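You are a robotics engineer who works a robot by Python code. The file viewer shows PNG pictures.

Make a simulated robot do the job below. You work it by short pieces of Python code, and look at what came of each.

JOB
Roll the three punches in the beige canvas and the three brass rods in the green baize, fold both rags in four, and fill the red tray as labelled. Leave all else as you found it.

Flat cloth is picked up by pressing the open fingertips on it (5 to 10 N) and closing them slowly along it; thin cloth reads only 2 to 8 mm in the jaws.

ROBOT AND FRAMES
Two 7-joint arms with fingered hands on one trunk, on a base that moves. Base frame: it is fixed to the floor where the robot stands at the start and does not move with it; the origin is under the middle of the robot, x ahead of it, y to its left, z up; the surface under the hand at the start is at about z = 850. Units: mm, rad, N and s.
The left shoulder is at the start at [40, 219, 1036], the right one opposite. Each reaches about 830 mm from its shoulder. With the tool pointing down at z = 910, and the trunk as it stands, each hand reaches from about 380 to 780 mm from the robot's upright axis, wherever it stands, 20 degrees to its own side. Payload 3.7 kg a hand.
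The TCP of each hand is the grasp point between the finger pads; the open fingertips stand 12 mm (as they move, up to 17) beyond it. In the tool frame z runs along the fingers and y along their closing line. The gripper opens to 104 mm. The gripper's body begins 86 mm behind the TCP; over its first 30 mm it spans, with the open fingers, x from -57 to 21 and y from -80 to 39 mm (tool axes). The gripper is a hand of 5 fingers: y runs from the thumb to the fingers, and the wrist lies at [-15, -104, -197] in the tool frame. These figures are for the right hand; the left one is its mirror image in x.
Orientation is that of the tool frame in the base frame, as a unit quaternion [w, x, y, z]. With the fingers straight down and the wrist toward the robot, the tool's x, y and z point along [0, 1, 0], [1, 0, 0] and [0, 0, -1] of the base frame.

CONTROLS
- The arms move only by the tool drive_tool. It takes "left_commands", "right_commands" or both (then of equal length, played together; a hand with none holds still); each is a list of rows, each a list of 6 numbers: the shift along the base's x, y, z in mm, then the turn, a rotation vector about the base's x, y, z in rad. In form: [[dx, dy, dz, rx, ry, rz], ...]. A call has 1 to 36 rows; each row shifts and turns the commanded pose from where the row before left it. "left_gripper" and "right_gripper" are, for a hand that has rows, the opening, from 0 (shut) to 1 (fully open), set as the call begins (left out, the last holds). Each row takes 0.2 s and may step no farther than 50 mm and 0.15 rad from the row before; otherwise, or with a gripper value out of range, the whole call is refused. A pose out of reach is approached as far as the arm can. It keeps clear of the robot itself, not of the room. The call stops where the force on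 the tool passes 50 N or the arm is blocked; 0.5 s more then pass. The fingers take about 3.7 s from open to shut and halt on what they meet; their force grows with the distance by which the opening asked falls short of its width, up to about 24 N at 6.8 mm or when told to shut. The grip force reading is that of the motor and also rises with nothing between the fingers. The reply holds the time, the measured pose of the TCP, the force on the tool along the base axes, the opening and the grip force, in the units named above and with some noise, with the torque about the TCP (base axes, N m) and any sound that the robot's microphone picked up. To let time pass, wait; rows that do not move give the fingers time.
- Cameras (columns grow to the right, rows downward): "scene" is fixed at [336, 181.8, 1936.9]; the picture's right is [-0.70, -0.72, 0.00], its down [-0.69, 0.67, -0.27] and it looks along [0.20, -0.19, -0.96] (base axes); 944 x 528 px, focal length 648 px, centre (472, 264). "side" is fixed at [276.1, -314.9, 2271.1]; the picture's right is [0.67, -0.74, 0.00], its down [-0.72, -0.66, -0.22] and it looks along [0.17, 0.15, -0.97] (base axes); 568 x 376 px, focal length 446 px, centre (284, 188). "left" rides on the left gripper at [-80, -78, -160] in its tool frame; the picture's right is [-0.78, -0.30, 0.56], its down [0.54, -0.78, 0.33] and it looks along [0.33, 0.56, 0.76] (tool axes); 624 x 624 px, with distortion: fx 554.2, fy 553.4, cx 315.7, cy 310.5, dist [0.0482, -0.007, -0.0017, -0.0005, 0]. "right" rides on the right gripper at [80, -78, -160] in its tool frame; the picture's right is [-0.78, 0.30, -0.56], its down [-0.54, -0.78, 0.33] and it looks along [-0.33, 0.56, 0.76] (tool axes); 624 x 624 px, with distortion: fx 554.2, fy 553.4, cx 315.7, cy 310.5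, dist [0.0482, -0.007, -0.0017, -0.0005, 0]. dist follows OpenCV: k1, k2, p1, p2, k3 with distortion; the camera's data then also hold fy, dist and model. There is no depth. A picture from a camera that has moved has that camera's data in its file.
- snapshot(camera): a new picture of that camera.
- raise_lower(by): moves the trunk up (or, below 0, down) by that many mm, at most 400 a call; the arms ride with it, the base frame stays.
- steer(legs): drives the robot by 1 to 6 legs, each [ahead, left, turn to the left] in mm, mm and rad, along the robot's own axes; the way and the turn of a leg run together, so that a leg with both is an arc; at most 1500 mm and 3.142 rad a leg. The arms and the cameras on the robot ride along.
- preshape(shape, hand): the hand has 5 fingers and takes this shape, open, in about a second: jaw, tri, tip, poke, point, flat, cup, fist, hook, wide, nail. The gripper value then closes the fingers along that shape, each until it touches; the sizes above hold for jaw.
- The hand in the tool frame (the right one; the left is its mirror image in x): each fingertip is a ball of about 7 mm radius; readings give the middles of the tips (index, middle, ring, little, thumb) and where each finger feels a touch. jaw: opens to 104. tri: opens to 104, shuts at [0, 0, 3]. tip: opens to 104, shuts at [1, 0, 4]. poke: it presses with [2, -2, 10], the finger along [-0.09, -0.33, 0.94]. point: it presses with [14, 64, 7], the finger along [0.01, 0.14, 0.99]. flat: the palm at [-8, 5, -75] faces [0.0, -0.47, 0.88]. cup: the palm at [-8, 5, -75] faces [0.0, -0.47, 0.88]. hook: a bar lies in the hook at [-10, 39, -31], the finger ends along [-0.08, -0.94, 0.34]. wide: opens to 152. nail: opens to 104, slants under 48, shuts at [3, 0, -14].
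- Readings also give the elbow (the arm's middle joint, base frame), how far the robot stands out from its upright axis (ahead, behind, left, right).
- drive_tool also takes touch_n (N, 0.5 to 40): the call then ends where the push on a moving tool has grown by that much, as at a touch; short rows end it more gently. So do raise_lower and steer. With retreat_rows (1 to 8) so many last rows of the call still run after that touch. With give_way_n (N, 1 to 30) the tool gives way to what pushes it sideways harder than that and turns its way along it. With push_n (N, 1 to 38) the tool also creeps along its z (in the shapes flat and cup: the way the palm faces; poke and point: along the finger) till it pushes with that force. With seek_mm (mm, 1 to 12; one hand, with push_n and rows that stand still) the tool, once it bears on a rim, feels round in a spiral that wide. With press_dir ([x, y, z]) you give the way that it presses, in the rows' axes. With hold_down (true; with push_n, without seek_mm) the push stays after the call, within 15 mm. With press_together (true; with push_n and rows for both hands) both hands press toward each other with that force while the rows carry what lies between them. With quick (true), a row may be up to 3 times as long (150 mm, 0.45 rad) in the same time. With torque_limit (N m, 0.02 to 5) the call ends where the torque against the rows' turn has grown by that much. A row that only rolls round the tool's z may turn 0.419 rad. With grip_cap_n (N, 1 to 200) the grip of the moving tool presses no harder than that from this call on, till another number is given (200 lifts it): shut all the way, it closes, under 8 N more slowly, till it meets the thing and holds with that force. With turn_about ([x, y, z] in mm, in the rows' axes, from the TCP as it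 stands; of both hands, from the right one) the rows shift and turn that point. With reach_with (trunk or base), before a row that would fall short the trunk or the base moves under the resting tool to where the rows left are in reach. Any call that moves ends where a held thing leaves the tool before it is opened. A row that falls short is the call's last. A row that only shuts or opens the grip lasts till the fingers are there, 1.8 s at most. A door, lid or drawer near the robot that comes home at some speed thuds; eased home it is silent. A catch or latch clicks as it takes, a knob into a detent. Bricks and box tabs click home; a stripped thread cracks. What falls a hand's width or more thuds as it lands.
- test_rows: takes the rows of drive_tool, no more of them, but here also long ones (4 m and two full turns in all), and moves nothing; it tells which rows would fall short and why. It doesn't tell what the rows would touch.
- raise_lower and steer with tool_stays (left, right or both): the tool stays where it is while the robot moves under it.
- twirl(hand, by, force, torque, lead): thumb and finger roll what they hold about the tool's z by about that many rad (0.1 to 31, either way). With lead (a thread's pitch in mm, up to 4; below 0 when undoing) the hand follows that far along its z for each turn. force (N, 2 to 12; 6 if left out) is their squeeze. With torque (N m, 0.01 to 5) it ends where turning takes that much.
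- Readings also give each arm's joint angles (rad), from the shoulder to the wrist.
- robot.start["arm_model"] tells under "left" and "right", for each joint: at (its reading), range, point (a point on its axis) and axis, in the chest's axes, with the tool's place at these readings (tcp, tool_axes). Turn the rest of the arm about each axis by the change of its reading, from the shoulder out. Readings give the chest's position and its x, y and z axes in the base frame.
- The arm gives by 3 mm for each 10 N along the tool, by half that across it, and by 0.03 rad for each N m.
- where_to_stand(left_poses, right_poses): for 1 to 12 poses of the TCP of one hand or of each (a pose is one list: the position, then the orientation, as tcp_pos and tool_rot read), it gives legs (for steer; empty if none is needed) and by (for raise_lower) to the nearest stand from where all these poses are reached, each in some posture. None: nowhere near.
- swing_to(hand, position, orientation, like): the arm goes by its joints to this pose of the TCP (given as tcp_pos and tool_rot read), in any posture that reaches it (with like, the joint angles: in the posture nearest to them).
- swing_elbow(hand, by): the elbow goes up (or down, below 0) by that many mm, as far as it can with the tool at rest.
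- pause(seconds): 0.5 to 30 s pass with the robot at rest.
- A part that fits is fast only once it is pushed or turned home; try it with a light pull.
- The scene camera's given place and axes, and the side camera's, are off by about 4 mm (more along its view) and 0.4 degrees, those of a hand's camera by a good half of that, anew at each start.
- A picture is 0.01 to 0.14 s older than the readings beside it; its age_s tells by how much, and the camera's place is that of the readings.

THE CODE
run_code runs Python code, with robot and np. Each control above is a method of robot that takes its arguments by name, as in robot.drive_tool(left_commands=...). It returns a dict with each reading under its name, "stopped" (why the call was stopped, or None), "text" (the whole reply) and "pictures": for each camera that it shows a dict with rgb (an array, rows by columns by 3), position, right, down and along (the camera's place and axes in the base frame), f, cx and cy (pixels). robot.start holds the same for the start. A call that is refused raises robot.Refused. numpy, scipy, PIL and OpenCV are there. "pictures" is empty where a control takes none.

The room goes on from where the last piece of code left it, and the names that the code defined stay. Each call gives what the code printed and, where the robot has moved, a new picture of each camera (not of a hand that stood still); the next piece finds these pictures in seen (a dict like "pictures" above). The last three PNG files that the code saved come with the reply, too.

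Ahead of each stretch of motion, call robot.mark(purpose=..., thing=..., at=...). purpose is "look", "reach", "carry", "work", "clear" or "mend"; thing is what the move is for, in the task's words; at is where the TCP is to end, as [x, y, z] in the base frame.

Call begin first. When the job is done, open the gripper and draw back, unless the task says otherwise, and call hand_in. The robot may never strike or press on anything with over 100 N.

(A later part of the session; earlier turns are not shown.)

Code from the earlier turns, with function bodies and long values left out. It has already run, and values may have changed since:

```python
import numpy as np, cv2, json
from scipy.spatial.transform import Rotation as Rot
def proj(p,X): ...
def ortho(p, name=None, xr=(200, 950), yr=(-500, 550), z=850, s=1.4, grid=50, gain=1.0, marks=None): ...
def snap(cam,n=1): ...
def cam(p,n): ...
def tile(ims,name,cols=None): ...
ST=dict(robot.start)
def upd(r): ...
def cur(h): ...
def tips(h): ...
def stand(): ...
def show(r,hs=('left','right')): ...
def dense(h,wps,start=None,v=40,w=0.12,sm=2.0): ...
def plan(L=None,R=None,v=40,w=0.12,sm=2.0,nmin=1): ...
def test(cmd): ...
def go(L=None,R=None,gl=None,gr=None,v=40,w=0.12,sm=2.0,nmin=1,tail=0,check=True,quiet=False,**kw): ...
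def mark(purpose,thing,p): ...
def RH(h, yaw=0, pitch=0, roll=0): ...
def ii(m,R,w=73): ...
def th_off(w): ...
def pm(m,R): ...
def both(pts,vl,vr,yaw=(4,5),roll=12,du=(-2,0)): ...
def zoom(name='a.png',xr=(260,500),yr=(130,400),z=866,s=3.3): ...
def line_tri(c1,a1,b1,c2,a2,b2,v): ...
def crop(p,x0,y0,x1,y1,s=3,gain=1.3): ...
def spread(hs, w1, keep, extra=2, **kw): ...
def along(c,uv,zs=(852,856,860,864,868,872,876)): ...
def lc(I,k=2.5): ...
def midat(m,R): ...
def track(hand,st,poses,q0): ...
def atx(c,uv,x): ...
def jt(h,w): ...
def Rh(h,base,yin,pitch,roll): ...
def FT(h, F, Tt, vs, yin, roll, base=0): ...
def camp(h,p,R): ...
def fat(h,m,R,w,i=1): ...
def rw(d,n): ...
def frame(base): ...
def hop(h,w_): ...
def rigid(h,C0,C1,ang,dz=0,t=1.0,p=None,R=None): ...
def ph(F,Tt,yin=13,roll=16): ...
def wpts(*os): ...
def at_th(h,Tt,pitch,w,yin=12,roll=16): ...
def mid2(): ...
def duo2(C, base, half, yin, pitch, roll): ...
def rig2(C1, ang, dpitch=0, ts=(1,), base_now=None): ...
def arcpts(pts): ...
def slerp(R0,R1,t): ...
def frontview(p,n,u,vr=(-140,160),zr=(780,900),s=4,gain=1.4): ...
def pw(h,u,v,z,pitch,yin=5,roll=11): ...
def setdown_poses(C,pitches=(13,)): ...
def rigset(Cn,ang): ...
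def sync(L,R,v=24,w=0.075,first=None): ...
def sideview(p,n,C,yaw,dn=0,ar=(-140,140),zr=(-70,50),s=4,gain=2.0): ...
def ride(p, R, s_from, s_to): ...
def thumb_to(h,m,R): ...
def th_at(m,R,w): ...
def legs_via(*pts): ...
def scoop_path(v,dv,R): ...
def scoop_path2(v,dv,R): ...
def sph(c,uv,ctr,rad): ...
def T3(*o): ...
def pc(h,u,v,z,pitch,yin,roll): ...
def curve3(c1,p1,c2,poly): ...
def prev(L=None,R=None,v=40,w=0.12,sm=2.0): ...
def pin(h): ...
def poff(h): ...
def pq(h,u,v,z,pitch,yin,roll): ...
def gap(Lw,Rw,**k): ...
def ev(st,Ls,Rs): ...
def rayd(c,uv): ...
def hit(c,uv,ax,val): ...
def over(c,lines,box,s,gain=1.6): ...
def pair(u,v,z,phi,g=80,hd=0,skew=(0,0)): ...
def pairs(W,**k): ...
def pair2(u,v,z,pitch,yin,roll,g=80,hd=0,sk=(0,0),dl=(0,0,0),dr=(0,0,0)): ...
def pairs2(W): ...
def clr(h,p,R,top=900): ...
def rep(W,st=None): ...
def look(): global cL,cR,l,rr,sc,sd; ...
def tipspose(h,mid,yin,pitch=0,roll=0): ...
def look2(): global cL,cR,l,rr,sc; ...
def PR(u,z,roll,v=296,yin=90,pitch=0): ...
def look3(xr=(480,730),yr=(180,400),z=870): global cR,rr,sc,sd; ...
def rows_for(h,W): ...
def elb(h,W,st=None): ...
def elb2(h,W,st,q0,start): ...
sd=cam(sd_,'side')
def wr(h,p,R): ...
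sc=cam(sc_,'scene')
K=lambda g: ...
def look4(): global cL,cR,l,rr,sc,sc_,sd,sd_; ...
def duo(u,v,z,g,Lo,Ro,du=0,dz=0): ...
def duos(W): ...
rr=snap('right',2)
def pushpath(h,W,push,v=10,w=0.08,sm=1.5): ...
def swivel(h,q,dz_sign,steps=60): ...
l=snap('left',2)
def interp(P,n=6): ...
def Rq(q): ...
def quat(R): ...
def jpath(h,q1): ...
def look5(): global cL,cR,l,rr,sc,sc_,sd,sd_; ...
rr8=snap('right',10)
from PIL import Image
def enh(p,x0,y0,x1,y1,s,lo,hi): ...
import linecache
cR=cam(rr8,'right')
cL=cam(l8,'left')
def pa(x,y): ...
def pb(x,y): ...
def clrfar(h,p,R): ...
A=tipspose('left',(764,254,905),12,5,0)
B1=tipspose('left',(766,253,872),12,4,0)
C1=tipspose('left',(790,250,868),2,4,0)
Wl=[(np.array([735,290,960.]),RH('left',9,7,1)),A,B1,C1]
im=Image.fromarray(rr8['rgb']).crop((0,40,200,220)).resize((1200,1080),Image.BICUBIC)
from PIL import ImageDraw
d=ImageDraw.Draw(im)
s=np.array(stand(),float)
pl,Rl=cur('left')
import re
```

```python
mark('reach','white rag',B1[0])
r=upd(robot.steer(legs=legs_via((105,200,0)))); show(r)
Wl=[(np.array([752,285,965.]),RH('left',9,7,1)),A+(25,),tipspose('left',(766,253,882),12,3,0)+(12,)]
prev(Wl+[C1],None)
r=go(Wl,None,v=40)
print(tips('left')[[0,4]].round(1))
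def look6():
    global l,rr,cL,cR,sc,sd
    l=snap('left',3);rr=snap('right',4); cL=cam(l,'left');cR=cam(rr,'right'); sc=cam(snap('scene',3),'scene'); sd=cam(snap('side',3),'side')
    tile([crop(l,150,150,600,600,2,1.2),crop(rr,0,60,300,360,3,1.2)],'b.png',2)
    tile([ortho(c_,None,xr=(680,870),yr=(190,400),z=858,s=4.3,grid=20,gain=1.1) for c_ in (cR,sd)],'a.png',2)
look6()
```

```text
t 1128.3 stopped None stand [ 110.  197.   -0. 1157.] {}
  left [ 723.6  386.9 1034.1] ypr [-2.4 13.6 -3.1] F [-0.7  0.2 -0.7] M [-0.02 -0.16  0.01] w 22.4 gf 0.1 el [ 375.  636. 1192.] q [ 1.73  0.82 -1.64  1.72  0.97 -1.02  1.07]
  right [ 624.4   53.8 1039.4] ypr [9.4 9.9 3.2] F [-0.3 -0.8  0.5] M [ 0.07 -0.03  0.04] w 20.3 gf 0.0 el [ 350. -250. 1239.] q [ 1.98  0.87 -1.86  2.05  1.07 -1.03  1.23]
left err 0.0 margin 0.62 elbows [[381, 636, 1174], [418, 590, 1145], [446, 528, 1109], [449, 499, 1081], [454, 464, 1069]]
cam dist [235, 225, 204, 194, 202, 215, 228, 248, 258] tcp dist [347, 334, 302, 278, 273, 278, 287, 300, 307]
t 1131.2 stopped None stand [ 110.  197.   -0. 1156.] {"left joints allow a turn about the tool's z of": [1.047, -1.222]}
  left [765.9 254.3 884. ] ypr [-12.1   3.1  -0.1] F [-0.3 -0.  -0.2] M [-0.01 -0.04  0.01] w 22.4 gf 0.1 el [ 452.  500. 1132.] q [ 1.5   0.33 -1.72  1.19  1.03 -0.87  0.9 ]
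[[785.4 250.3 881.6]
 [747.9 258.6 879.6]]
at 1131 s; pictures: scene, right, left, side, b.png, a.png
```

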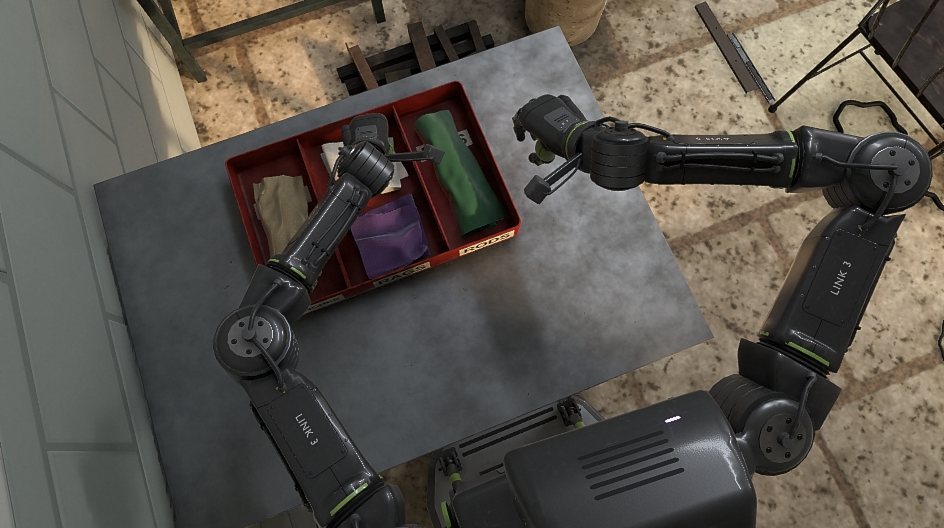

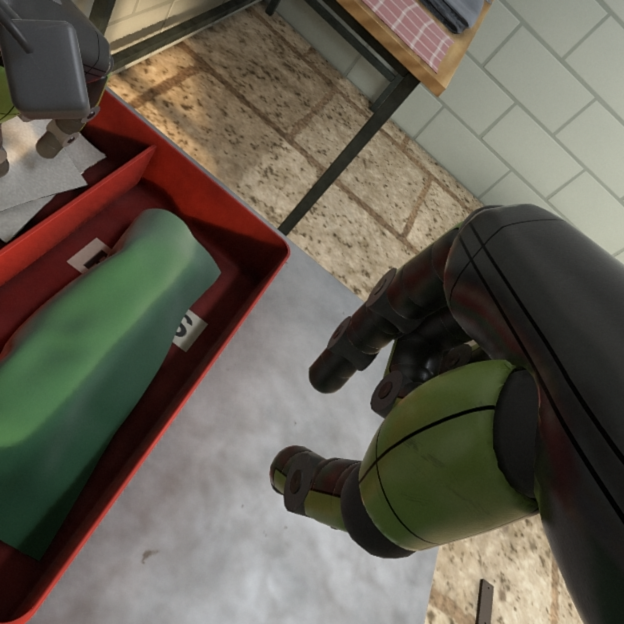

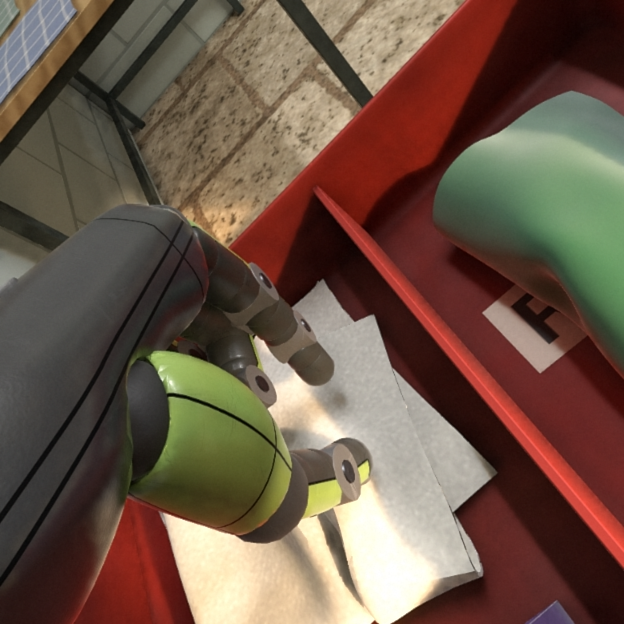

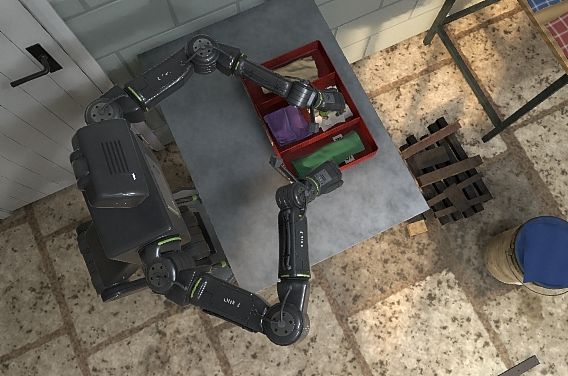

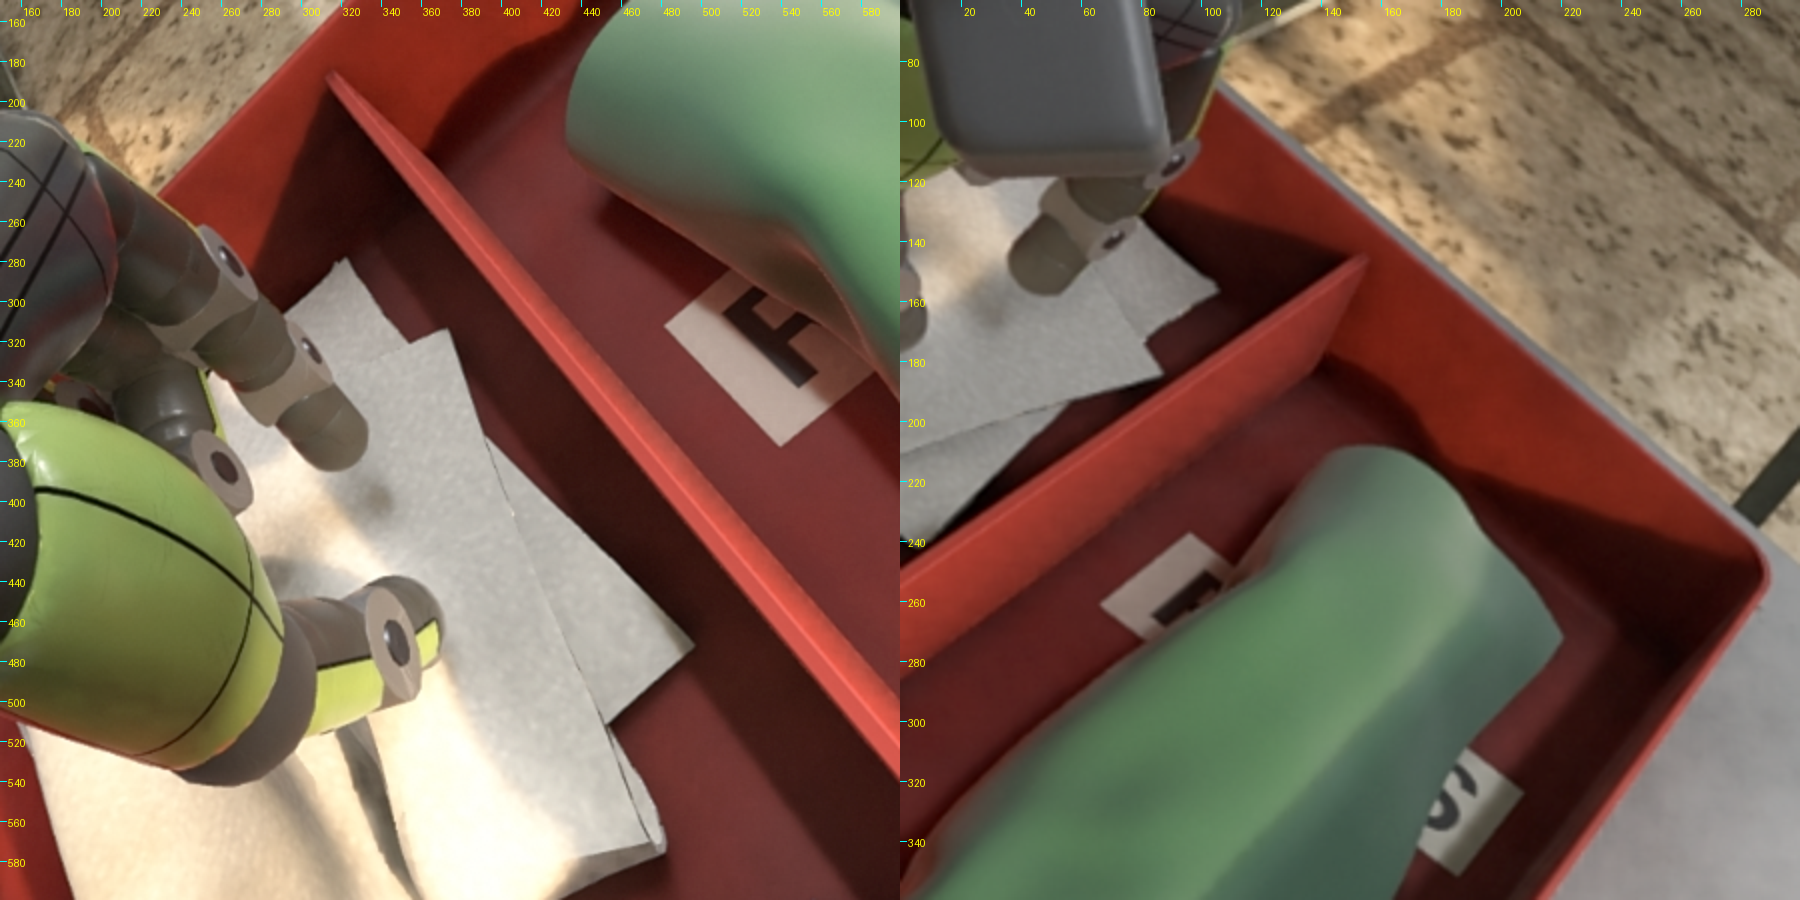

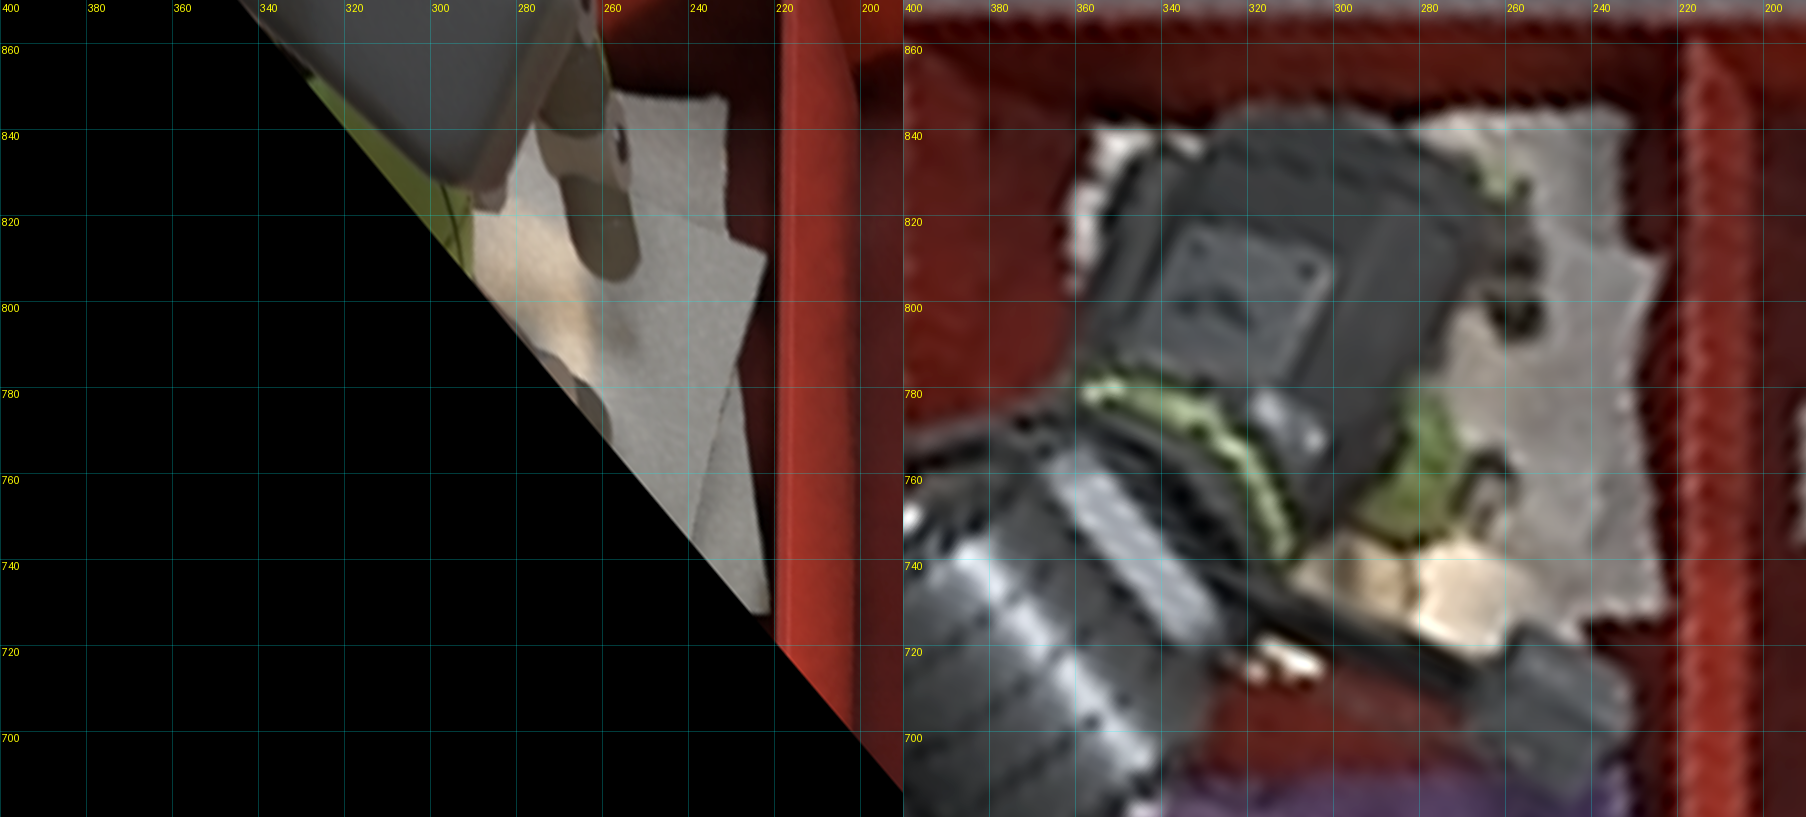

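```python
l8=snap('left',12); cL=cam(l8,'left')
tile([enh(l8,285,265,395,375,8,30,200),enh(l8,385,420,505,600,5,30,215)],'a.png',2)
enh(l8,375,350,505,525,8,30,215).save('b.png')
for n,uv in (('c3',(323,280)),('c4',(373,315)),('bc',(496,473)),('loop',(482,575))):
    print(n,[hit(cL,uv,2,z).tolist() for z in (855,860)])
```

```text
c3 [[838.8, 233.9, 855.0], [834.1, 232.9, 860.0]]
c4 [[804.2, 225.4, 855.0], [800.4, 224.5, 860.0]]
bc [[723.8, 225.2, 855.0], [722.2, 224.3, 860.0]]
loop [[703.3, 247.9, 855.0], [702.3, 246.4, 860.0]]
at 1131 s; pictures: a.png, b.png
```

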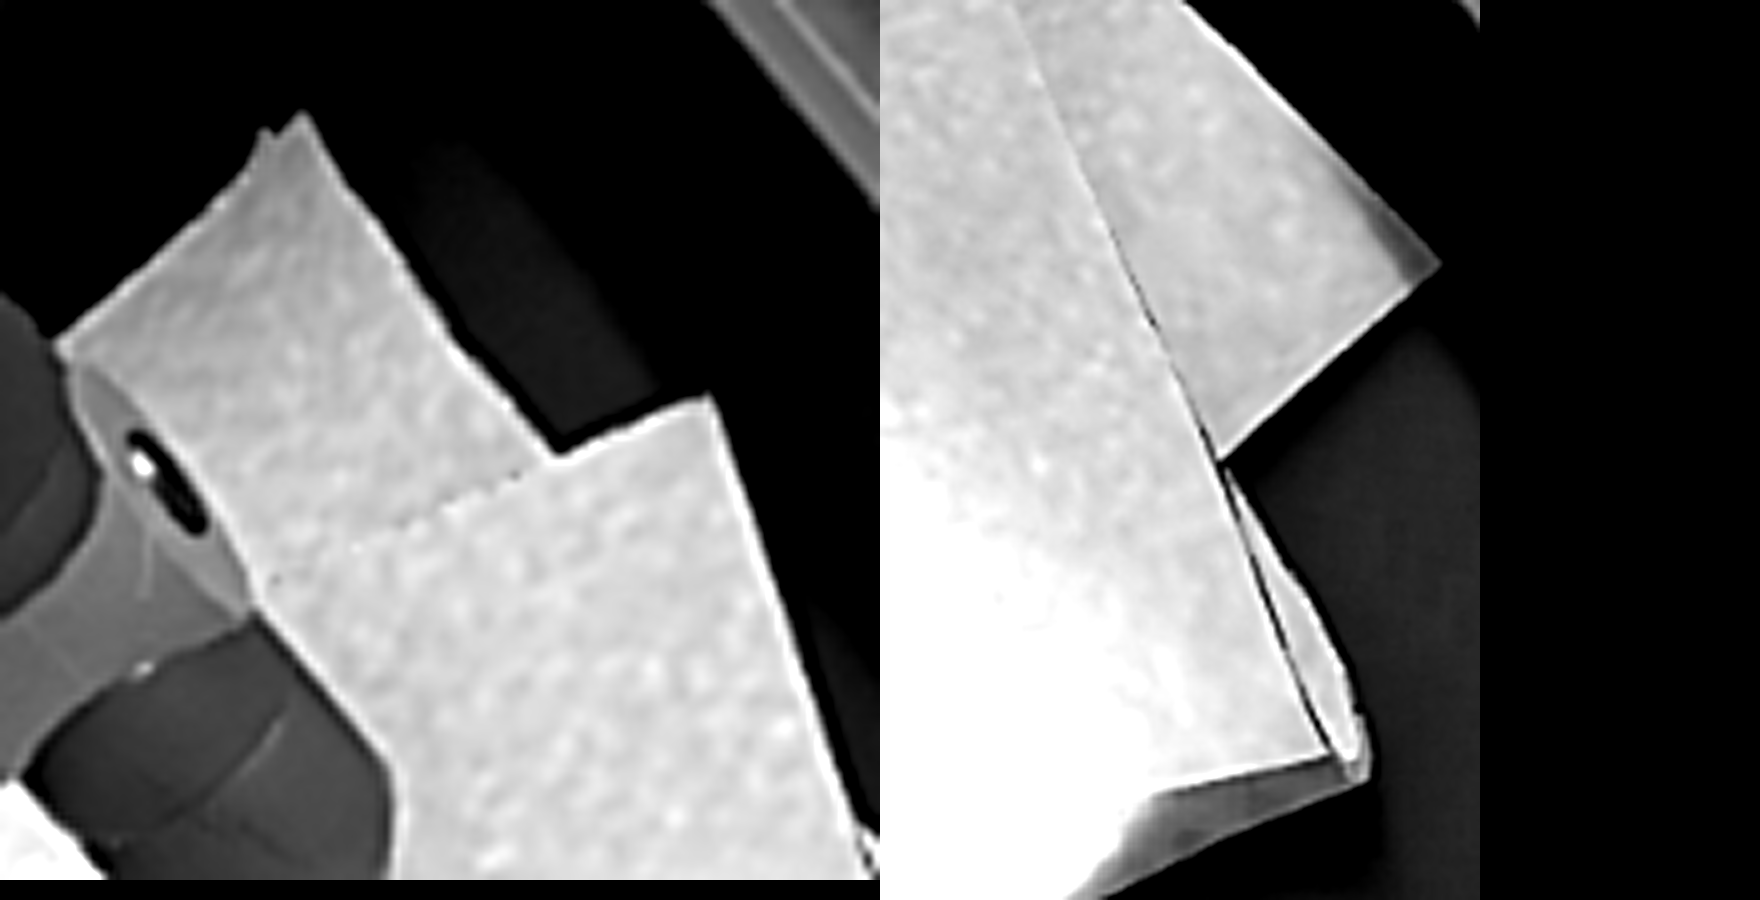

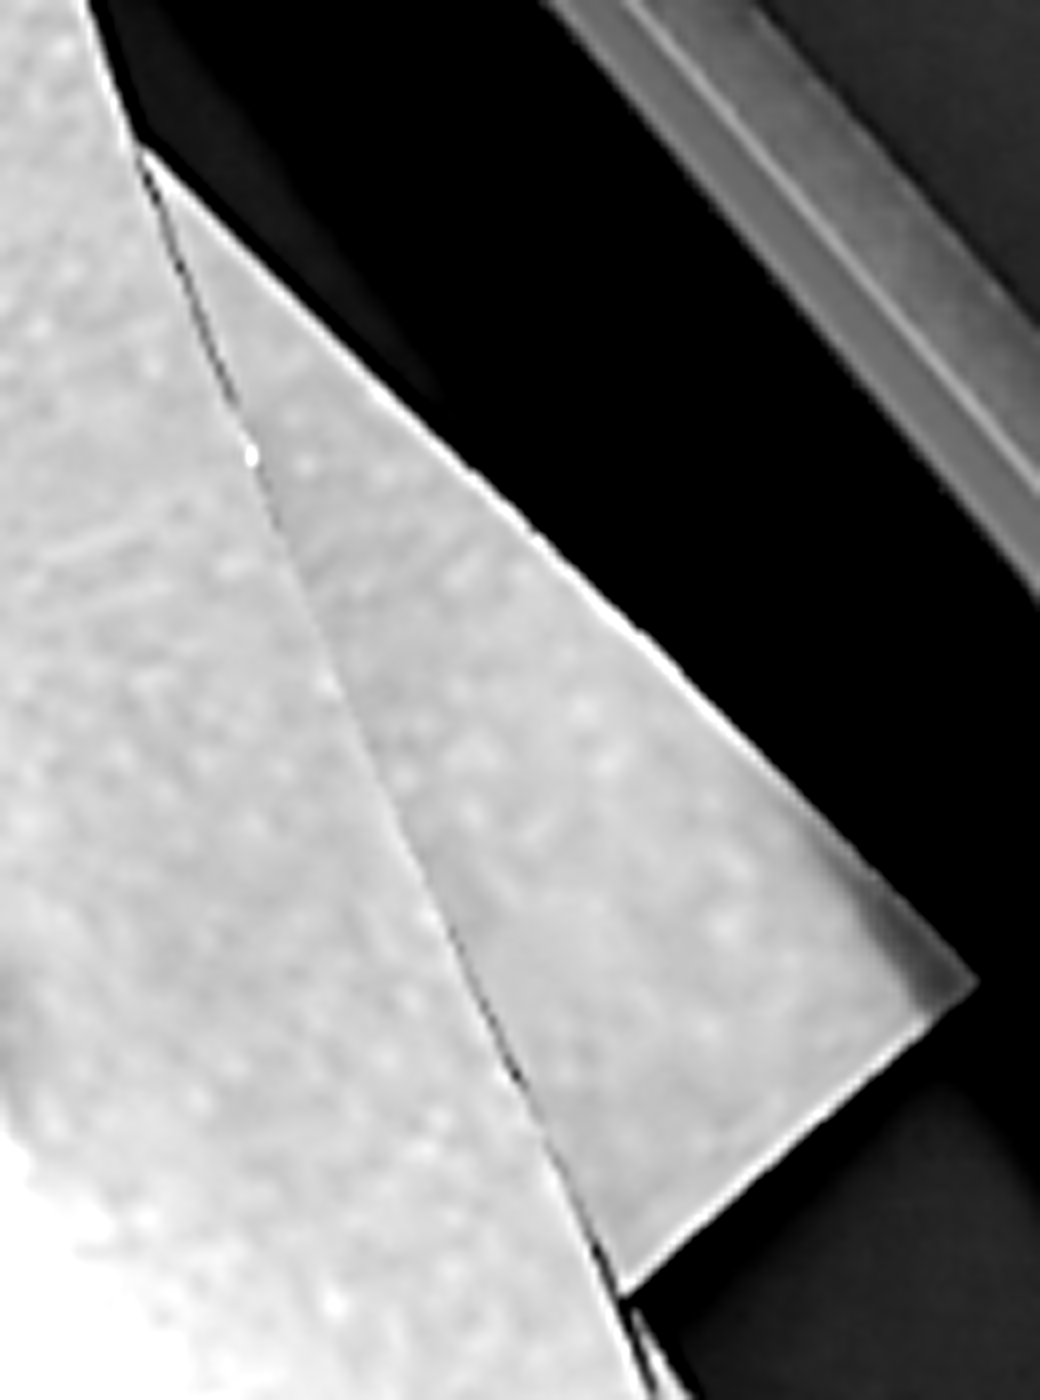

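```python
st=robot.start['pictures']
s0c=cam(st['scene'],'scene'); s0d=cam(st['side'],'side')
tile([ortho(c_,None,xr=(230,900),yr=(-200,760),z=852,s=0.98,grid=50,gain=1.4) for c_ in (s0c,s0d)],'c.png',2)
```

```text
at 1131 s; pictures: c.png
```

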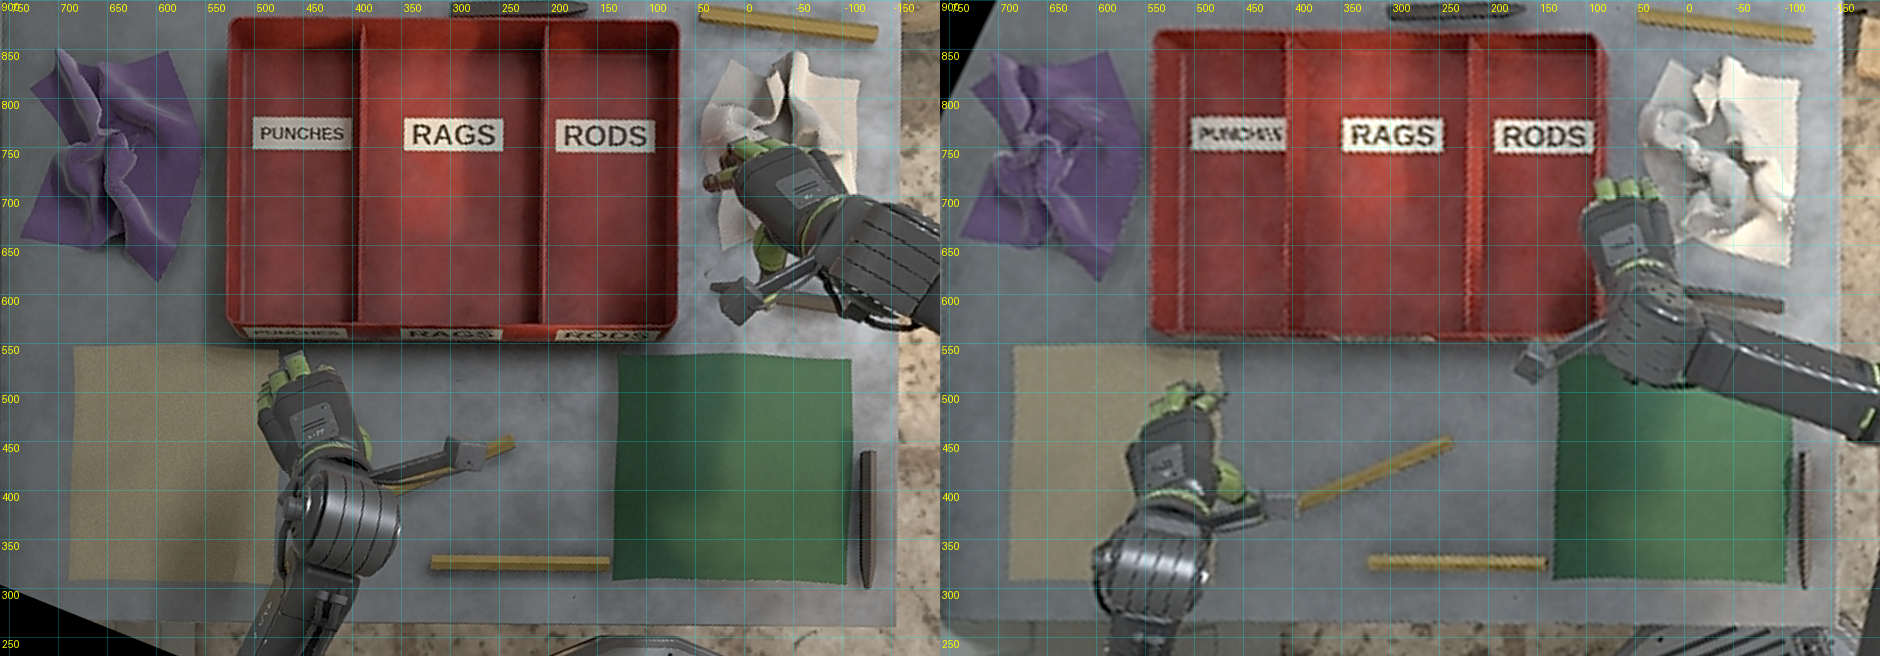

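```python
mark('work','white rag: smooth its top layer',(790,251,868))
def corners():
    global l,cL
    l=snap('left',5); cL=cam(l,'left')
    tile([crop(l,250,220,560,620,2.3,1.15),ortho(cL,None,xr=(680,870),yr=(195,345),z=858,s=4.8,grid=20,gain=1.15)],'a.png',2)
r=go([tipspose('left',(766,252,872),12,0.5,0)],None,v=6,sm=1.0,quiet=True)
r=upd(robot.drive_tool(left_commands=rw((0,0,-9),9),touch_n=1.2)); show(r,('left',))
print(tips('left')[[0,4]].round(1), {k:v for k,v in ST.items() if 'left' in k and 'touch' in k})
corners()
```

```text
t 1134.4 stopped stopped in row 9 (left hand): the force on the tool changed by as much as was asked; the commanded pose now lies on the row's line, as far along as the tool got stand [ 110.  197.   -0. 1156.] {"left joints allow a turn about the tool's z of": [1.047, -1.222], 'stopped in row 9 (left hand)': "the force on the tool changed by as much as was asked; the commanded pose now lies on the row's line, as far along as the tool got"}
  left [765.9 251.4 868. ] ypr [-12.    0.4  -0.1] F [-0.2  0.4  0.5] M [-0.03 -0.03 -0.01] w 24.8 gf 0.1 el [ 454.  488. 1124.] q [ 1.47  0.29 -1.72  1.11  1.09 -0.87  0.84]
[[783.5 247.  864.6]
 [747.7 255.7 864.5]] {'left_touch': [None, None, None, None, [-4.4, -25.1, 12.2]]}
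at 1134 s; pictures: scene, left, side, a.png
```

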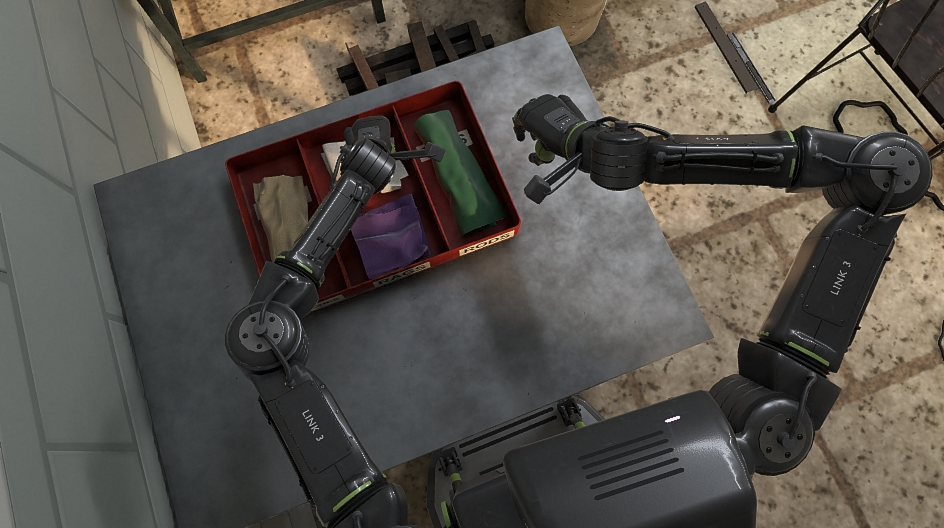

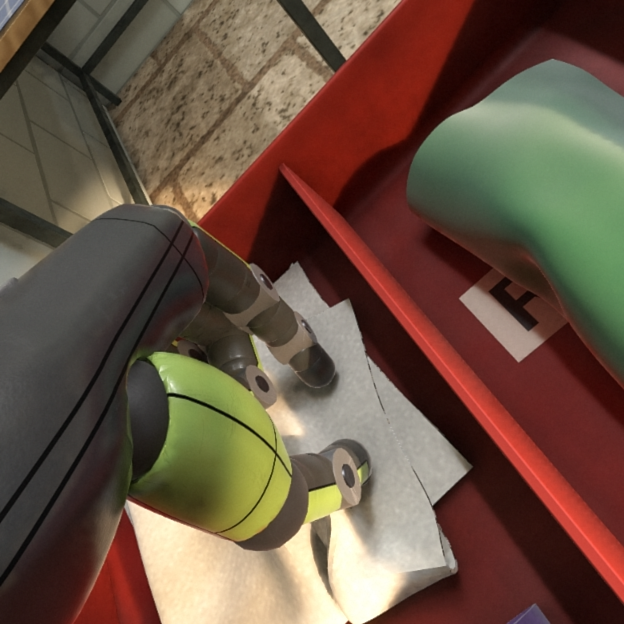

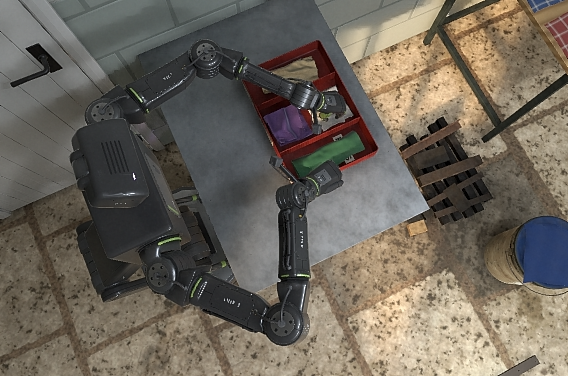

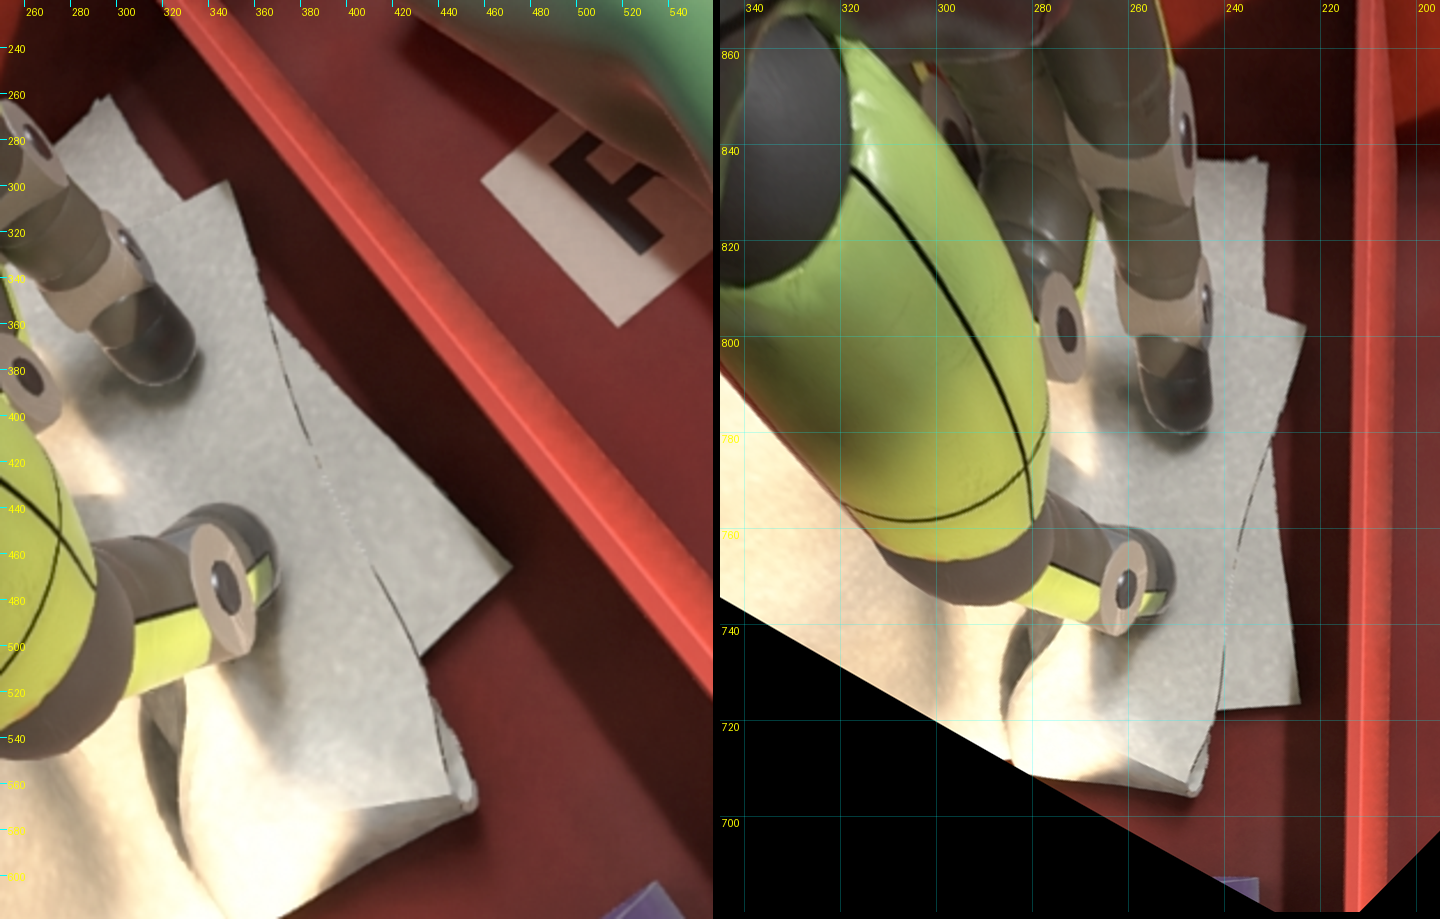

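```python
p,R=cur('left')
r=go([(p+[13,0,0.3],RH('left',9,0.4,0))],None,v=3,sm=1.0)
print(tips('left')[[0,4]].round(1), ST['left_touch'])
corners()
```

```text
t 1135.9 stopped None stand [ 110.  197.   -0. 1156.] {"left joints allow a turn about the tool's z of": [0.873, -1.047]}
  left [778.6 252.  868.2] ypr [-8.7  0.3  0.2] F [-0.4  0.3  0.3] M [-0.02 -0.05 -0.01] w 22.0 gf 0.0 el [ 457.  474. 1123.] q [ 1.47  0.24 -1.71  1.02  1.08 -0.89  0.85]
[[796.4 248.5 864.8]
 [760.2 255.2 864.7]] [None, None, None, None, [-4.4, -25.1, 12.2]]
at 1136 s; pictures: scene, left, side, a.png
```

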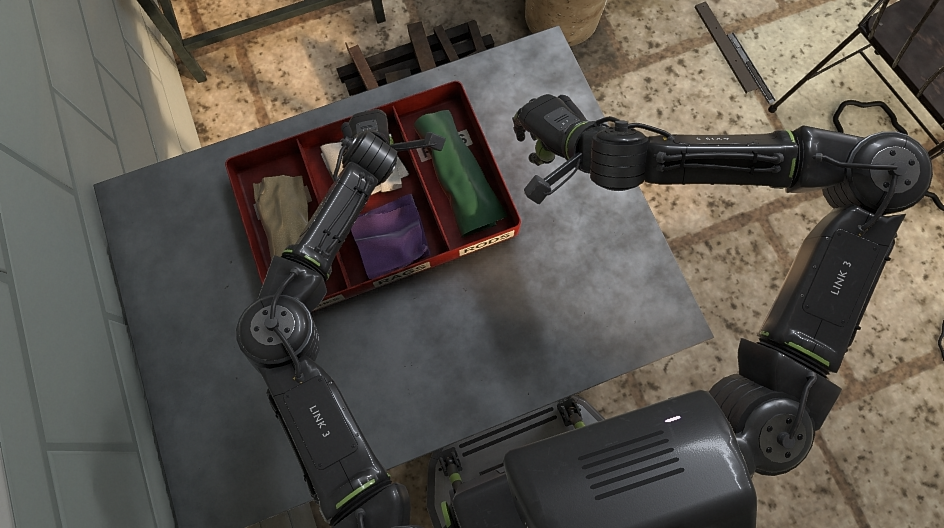

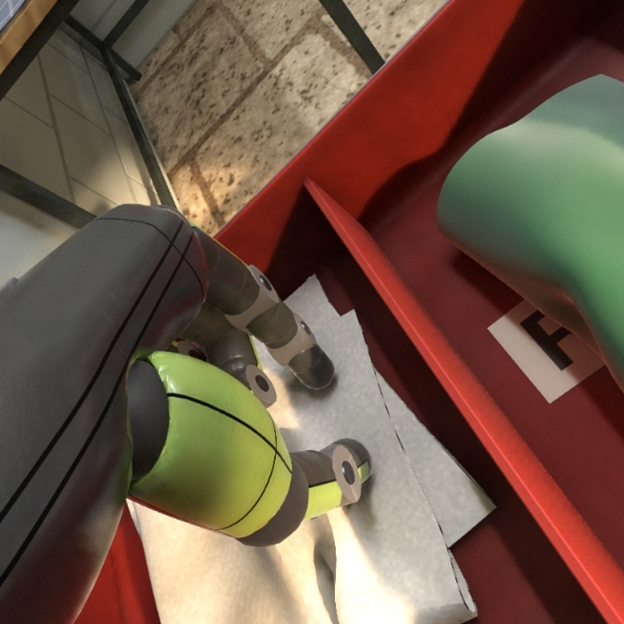

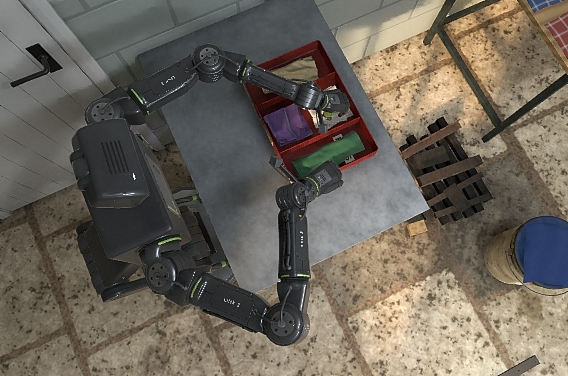

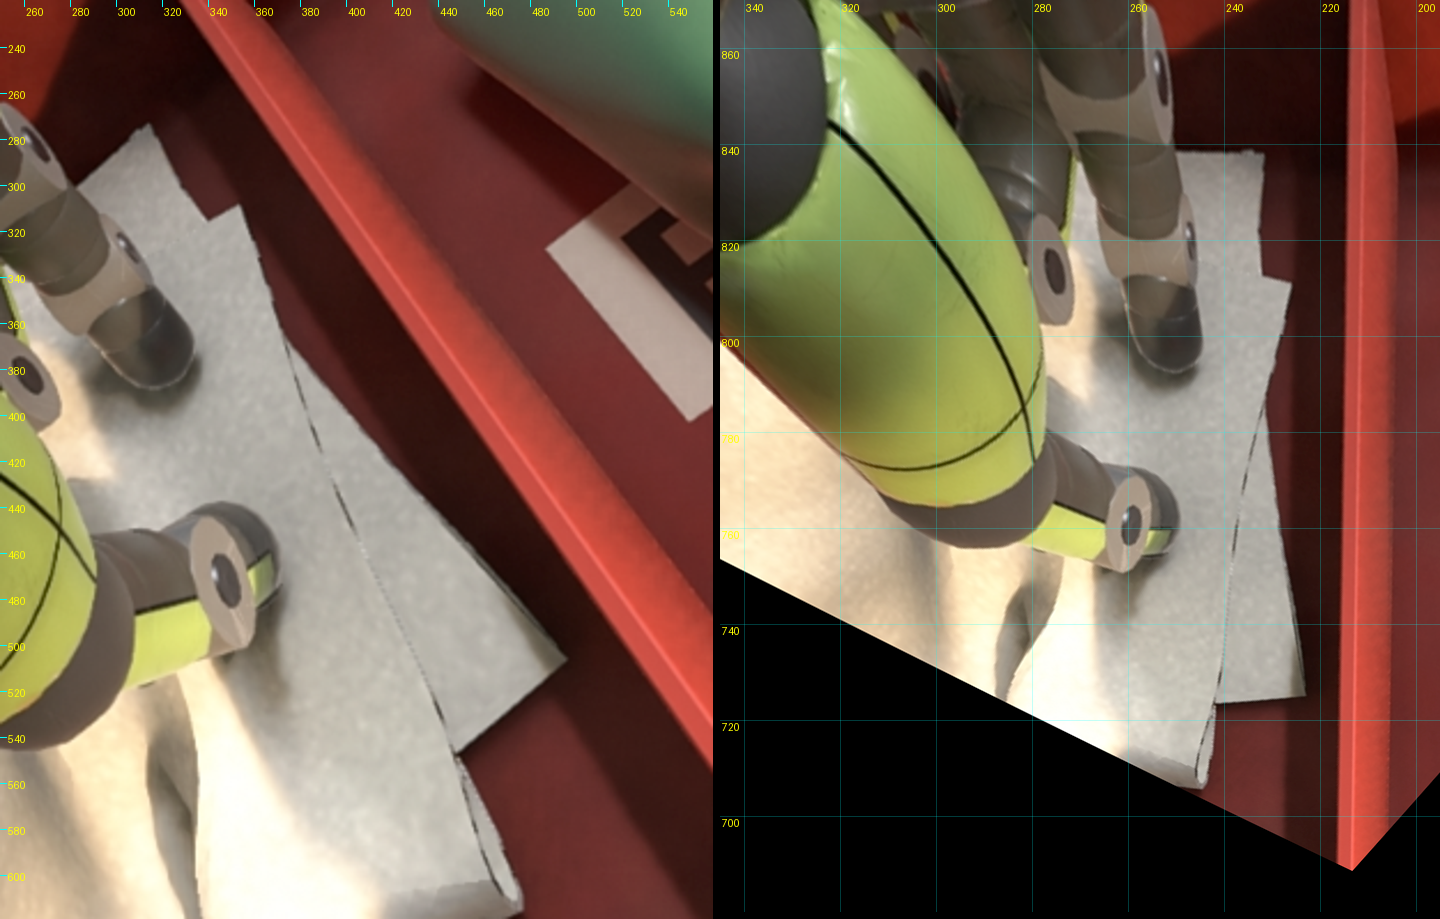

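```python
p,R=cur('left')
J={}
for n,uv in (('PIP',(263,277)),('DIP',(307,326))):
    o,D=rayd(cL,np.array(uv,float)); ot=R.T@(o-p); Dt=R.T@D
    X=ot+Dt*(-8.5-ot[0])/Dt[0]; J[n]=np.array([0,X[1],X[2]]); print(n,X.round(1),(R@J[n]+p).round(1))
print('rim inner at divider',hit(cL,(305,180),2,898), 'floor edge',hit(cL,(345,240),2,855))
th=tips('left')[4]; to=R.T@(th-p)
for du,pit in ((18,0),(18,10),(20,12)):
    R2=RH('left',6,pit,0); p2=th+[du,-0.5,0]-R2@to
    a,b=R2@J['DIP']+p2,R2@J['PIP']+p2
    pts=np.array([a+(b-a)*t for t in np.linspace(0,1.5,16)])
    dd=np.hypot(np.maximum(843-pts[:,0],0),np.maximum(pts[:,2]-905,0)).min()-9
    print(du,pit,a.round(),b.round(),round(dd,1))
```

```text
PIP [ -8.5  41.8 -28. ] [819.8 245.5 896.4]
DIP [-8.5 28.3 -8.3] [806.5 247.7 876.6]
rim inner at divider [837.  205.4 898. ] floor edge [842.6 213.7 855. ]
18 0 [825. 249. 876.] [838. 248. 896.] -9.0
18 10 [822. 250. 884.] [832. 249. 906.] 1.5
20 12 [823. 250. 886.] [833. 249. 908.] 1.9
at 1136 s; pictures: none, as the robot has not moved
```

```python
W=[]
for f in (0.33,0.66,1.0):
    R2=RH('left',9-4*f,0.4+16*f,0); W.append((th+[17*f,-0.5*f,0.3*f]-R2@to,R2))
R2=W[-1][1]; p2=W[-1][0]; print((R2@J['PIP']+p2).round(),clr('left',p2,R2),clrfar('left',p2,R2))
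prev(W,None)
r=go(W,None,v=4,w=0.05,sm=1.0,touch_n=4)
print(tips('left')[[0,4]].round(1), ST['left_touch'])
corners()
```

```text
[826. 250. 912.] 44 30
left err 0.0 margin 0.66 elbows [[459, 476, 1102], [454, 478, 1081], [448, 487, 1064], [440, 493, 1047], [436, 493, 1037]]
cam dist [253, 253, 253, 252, 252, 252, 253, 254, 254] tcp dist [305, 305, 305, 306, 307, 309, 310, 310, 311]
t 1137.8 stopped None stand [ 110.  197.   -0. 1156.] {"left joints allow a turn about the tool's z of": [0.524, -1.222]}
  left [794.3 252.9 873.6] ypr [-5.  16.6 -0.3] F [-0.2 -0.2 -0.5] M [ 0.   -0.06  0.03] w 22.4 gf 0.0 el [ 450.  497. 1110.] q [ 1.43  0.32 -1.75  1.22  0.58 -0.83  1.33]
[[812.5 250.6 875.4]
 [777.5 254.7 865. ]] [None, None, None, None, [-4.4, -25.1, 12.2]]
at 1138 s; pictures: scene, left, side, a.png
```

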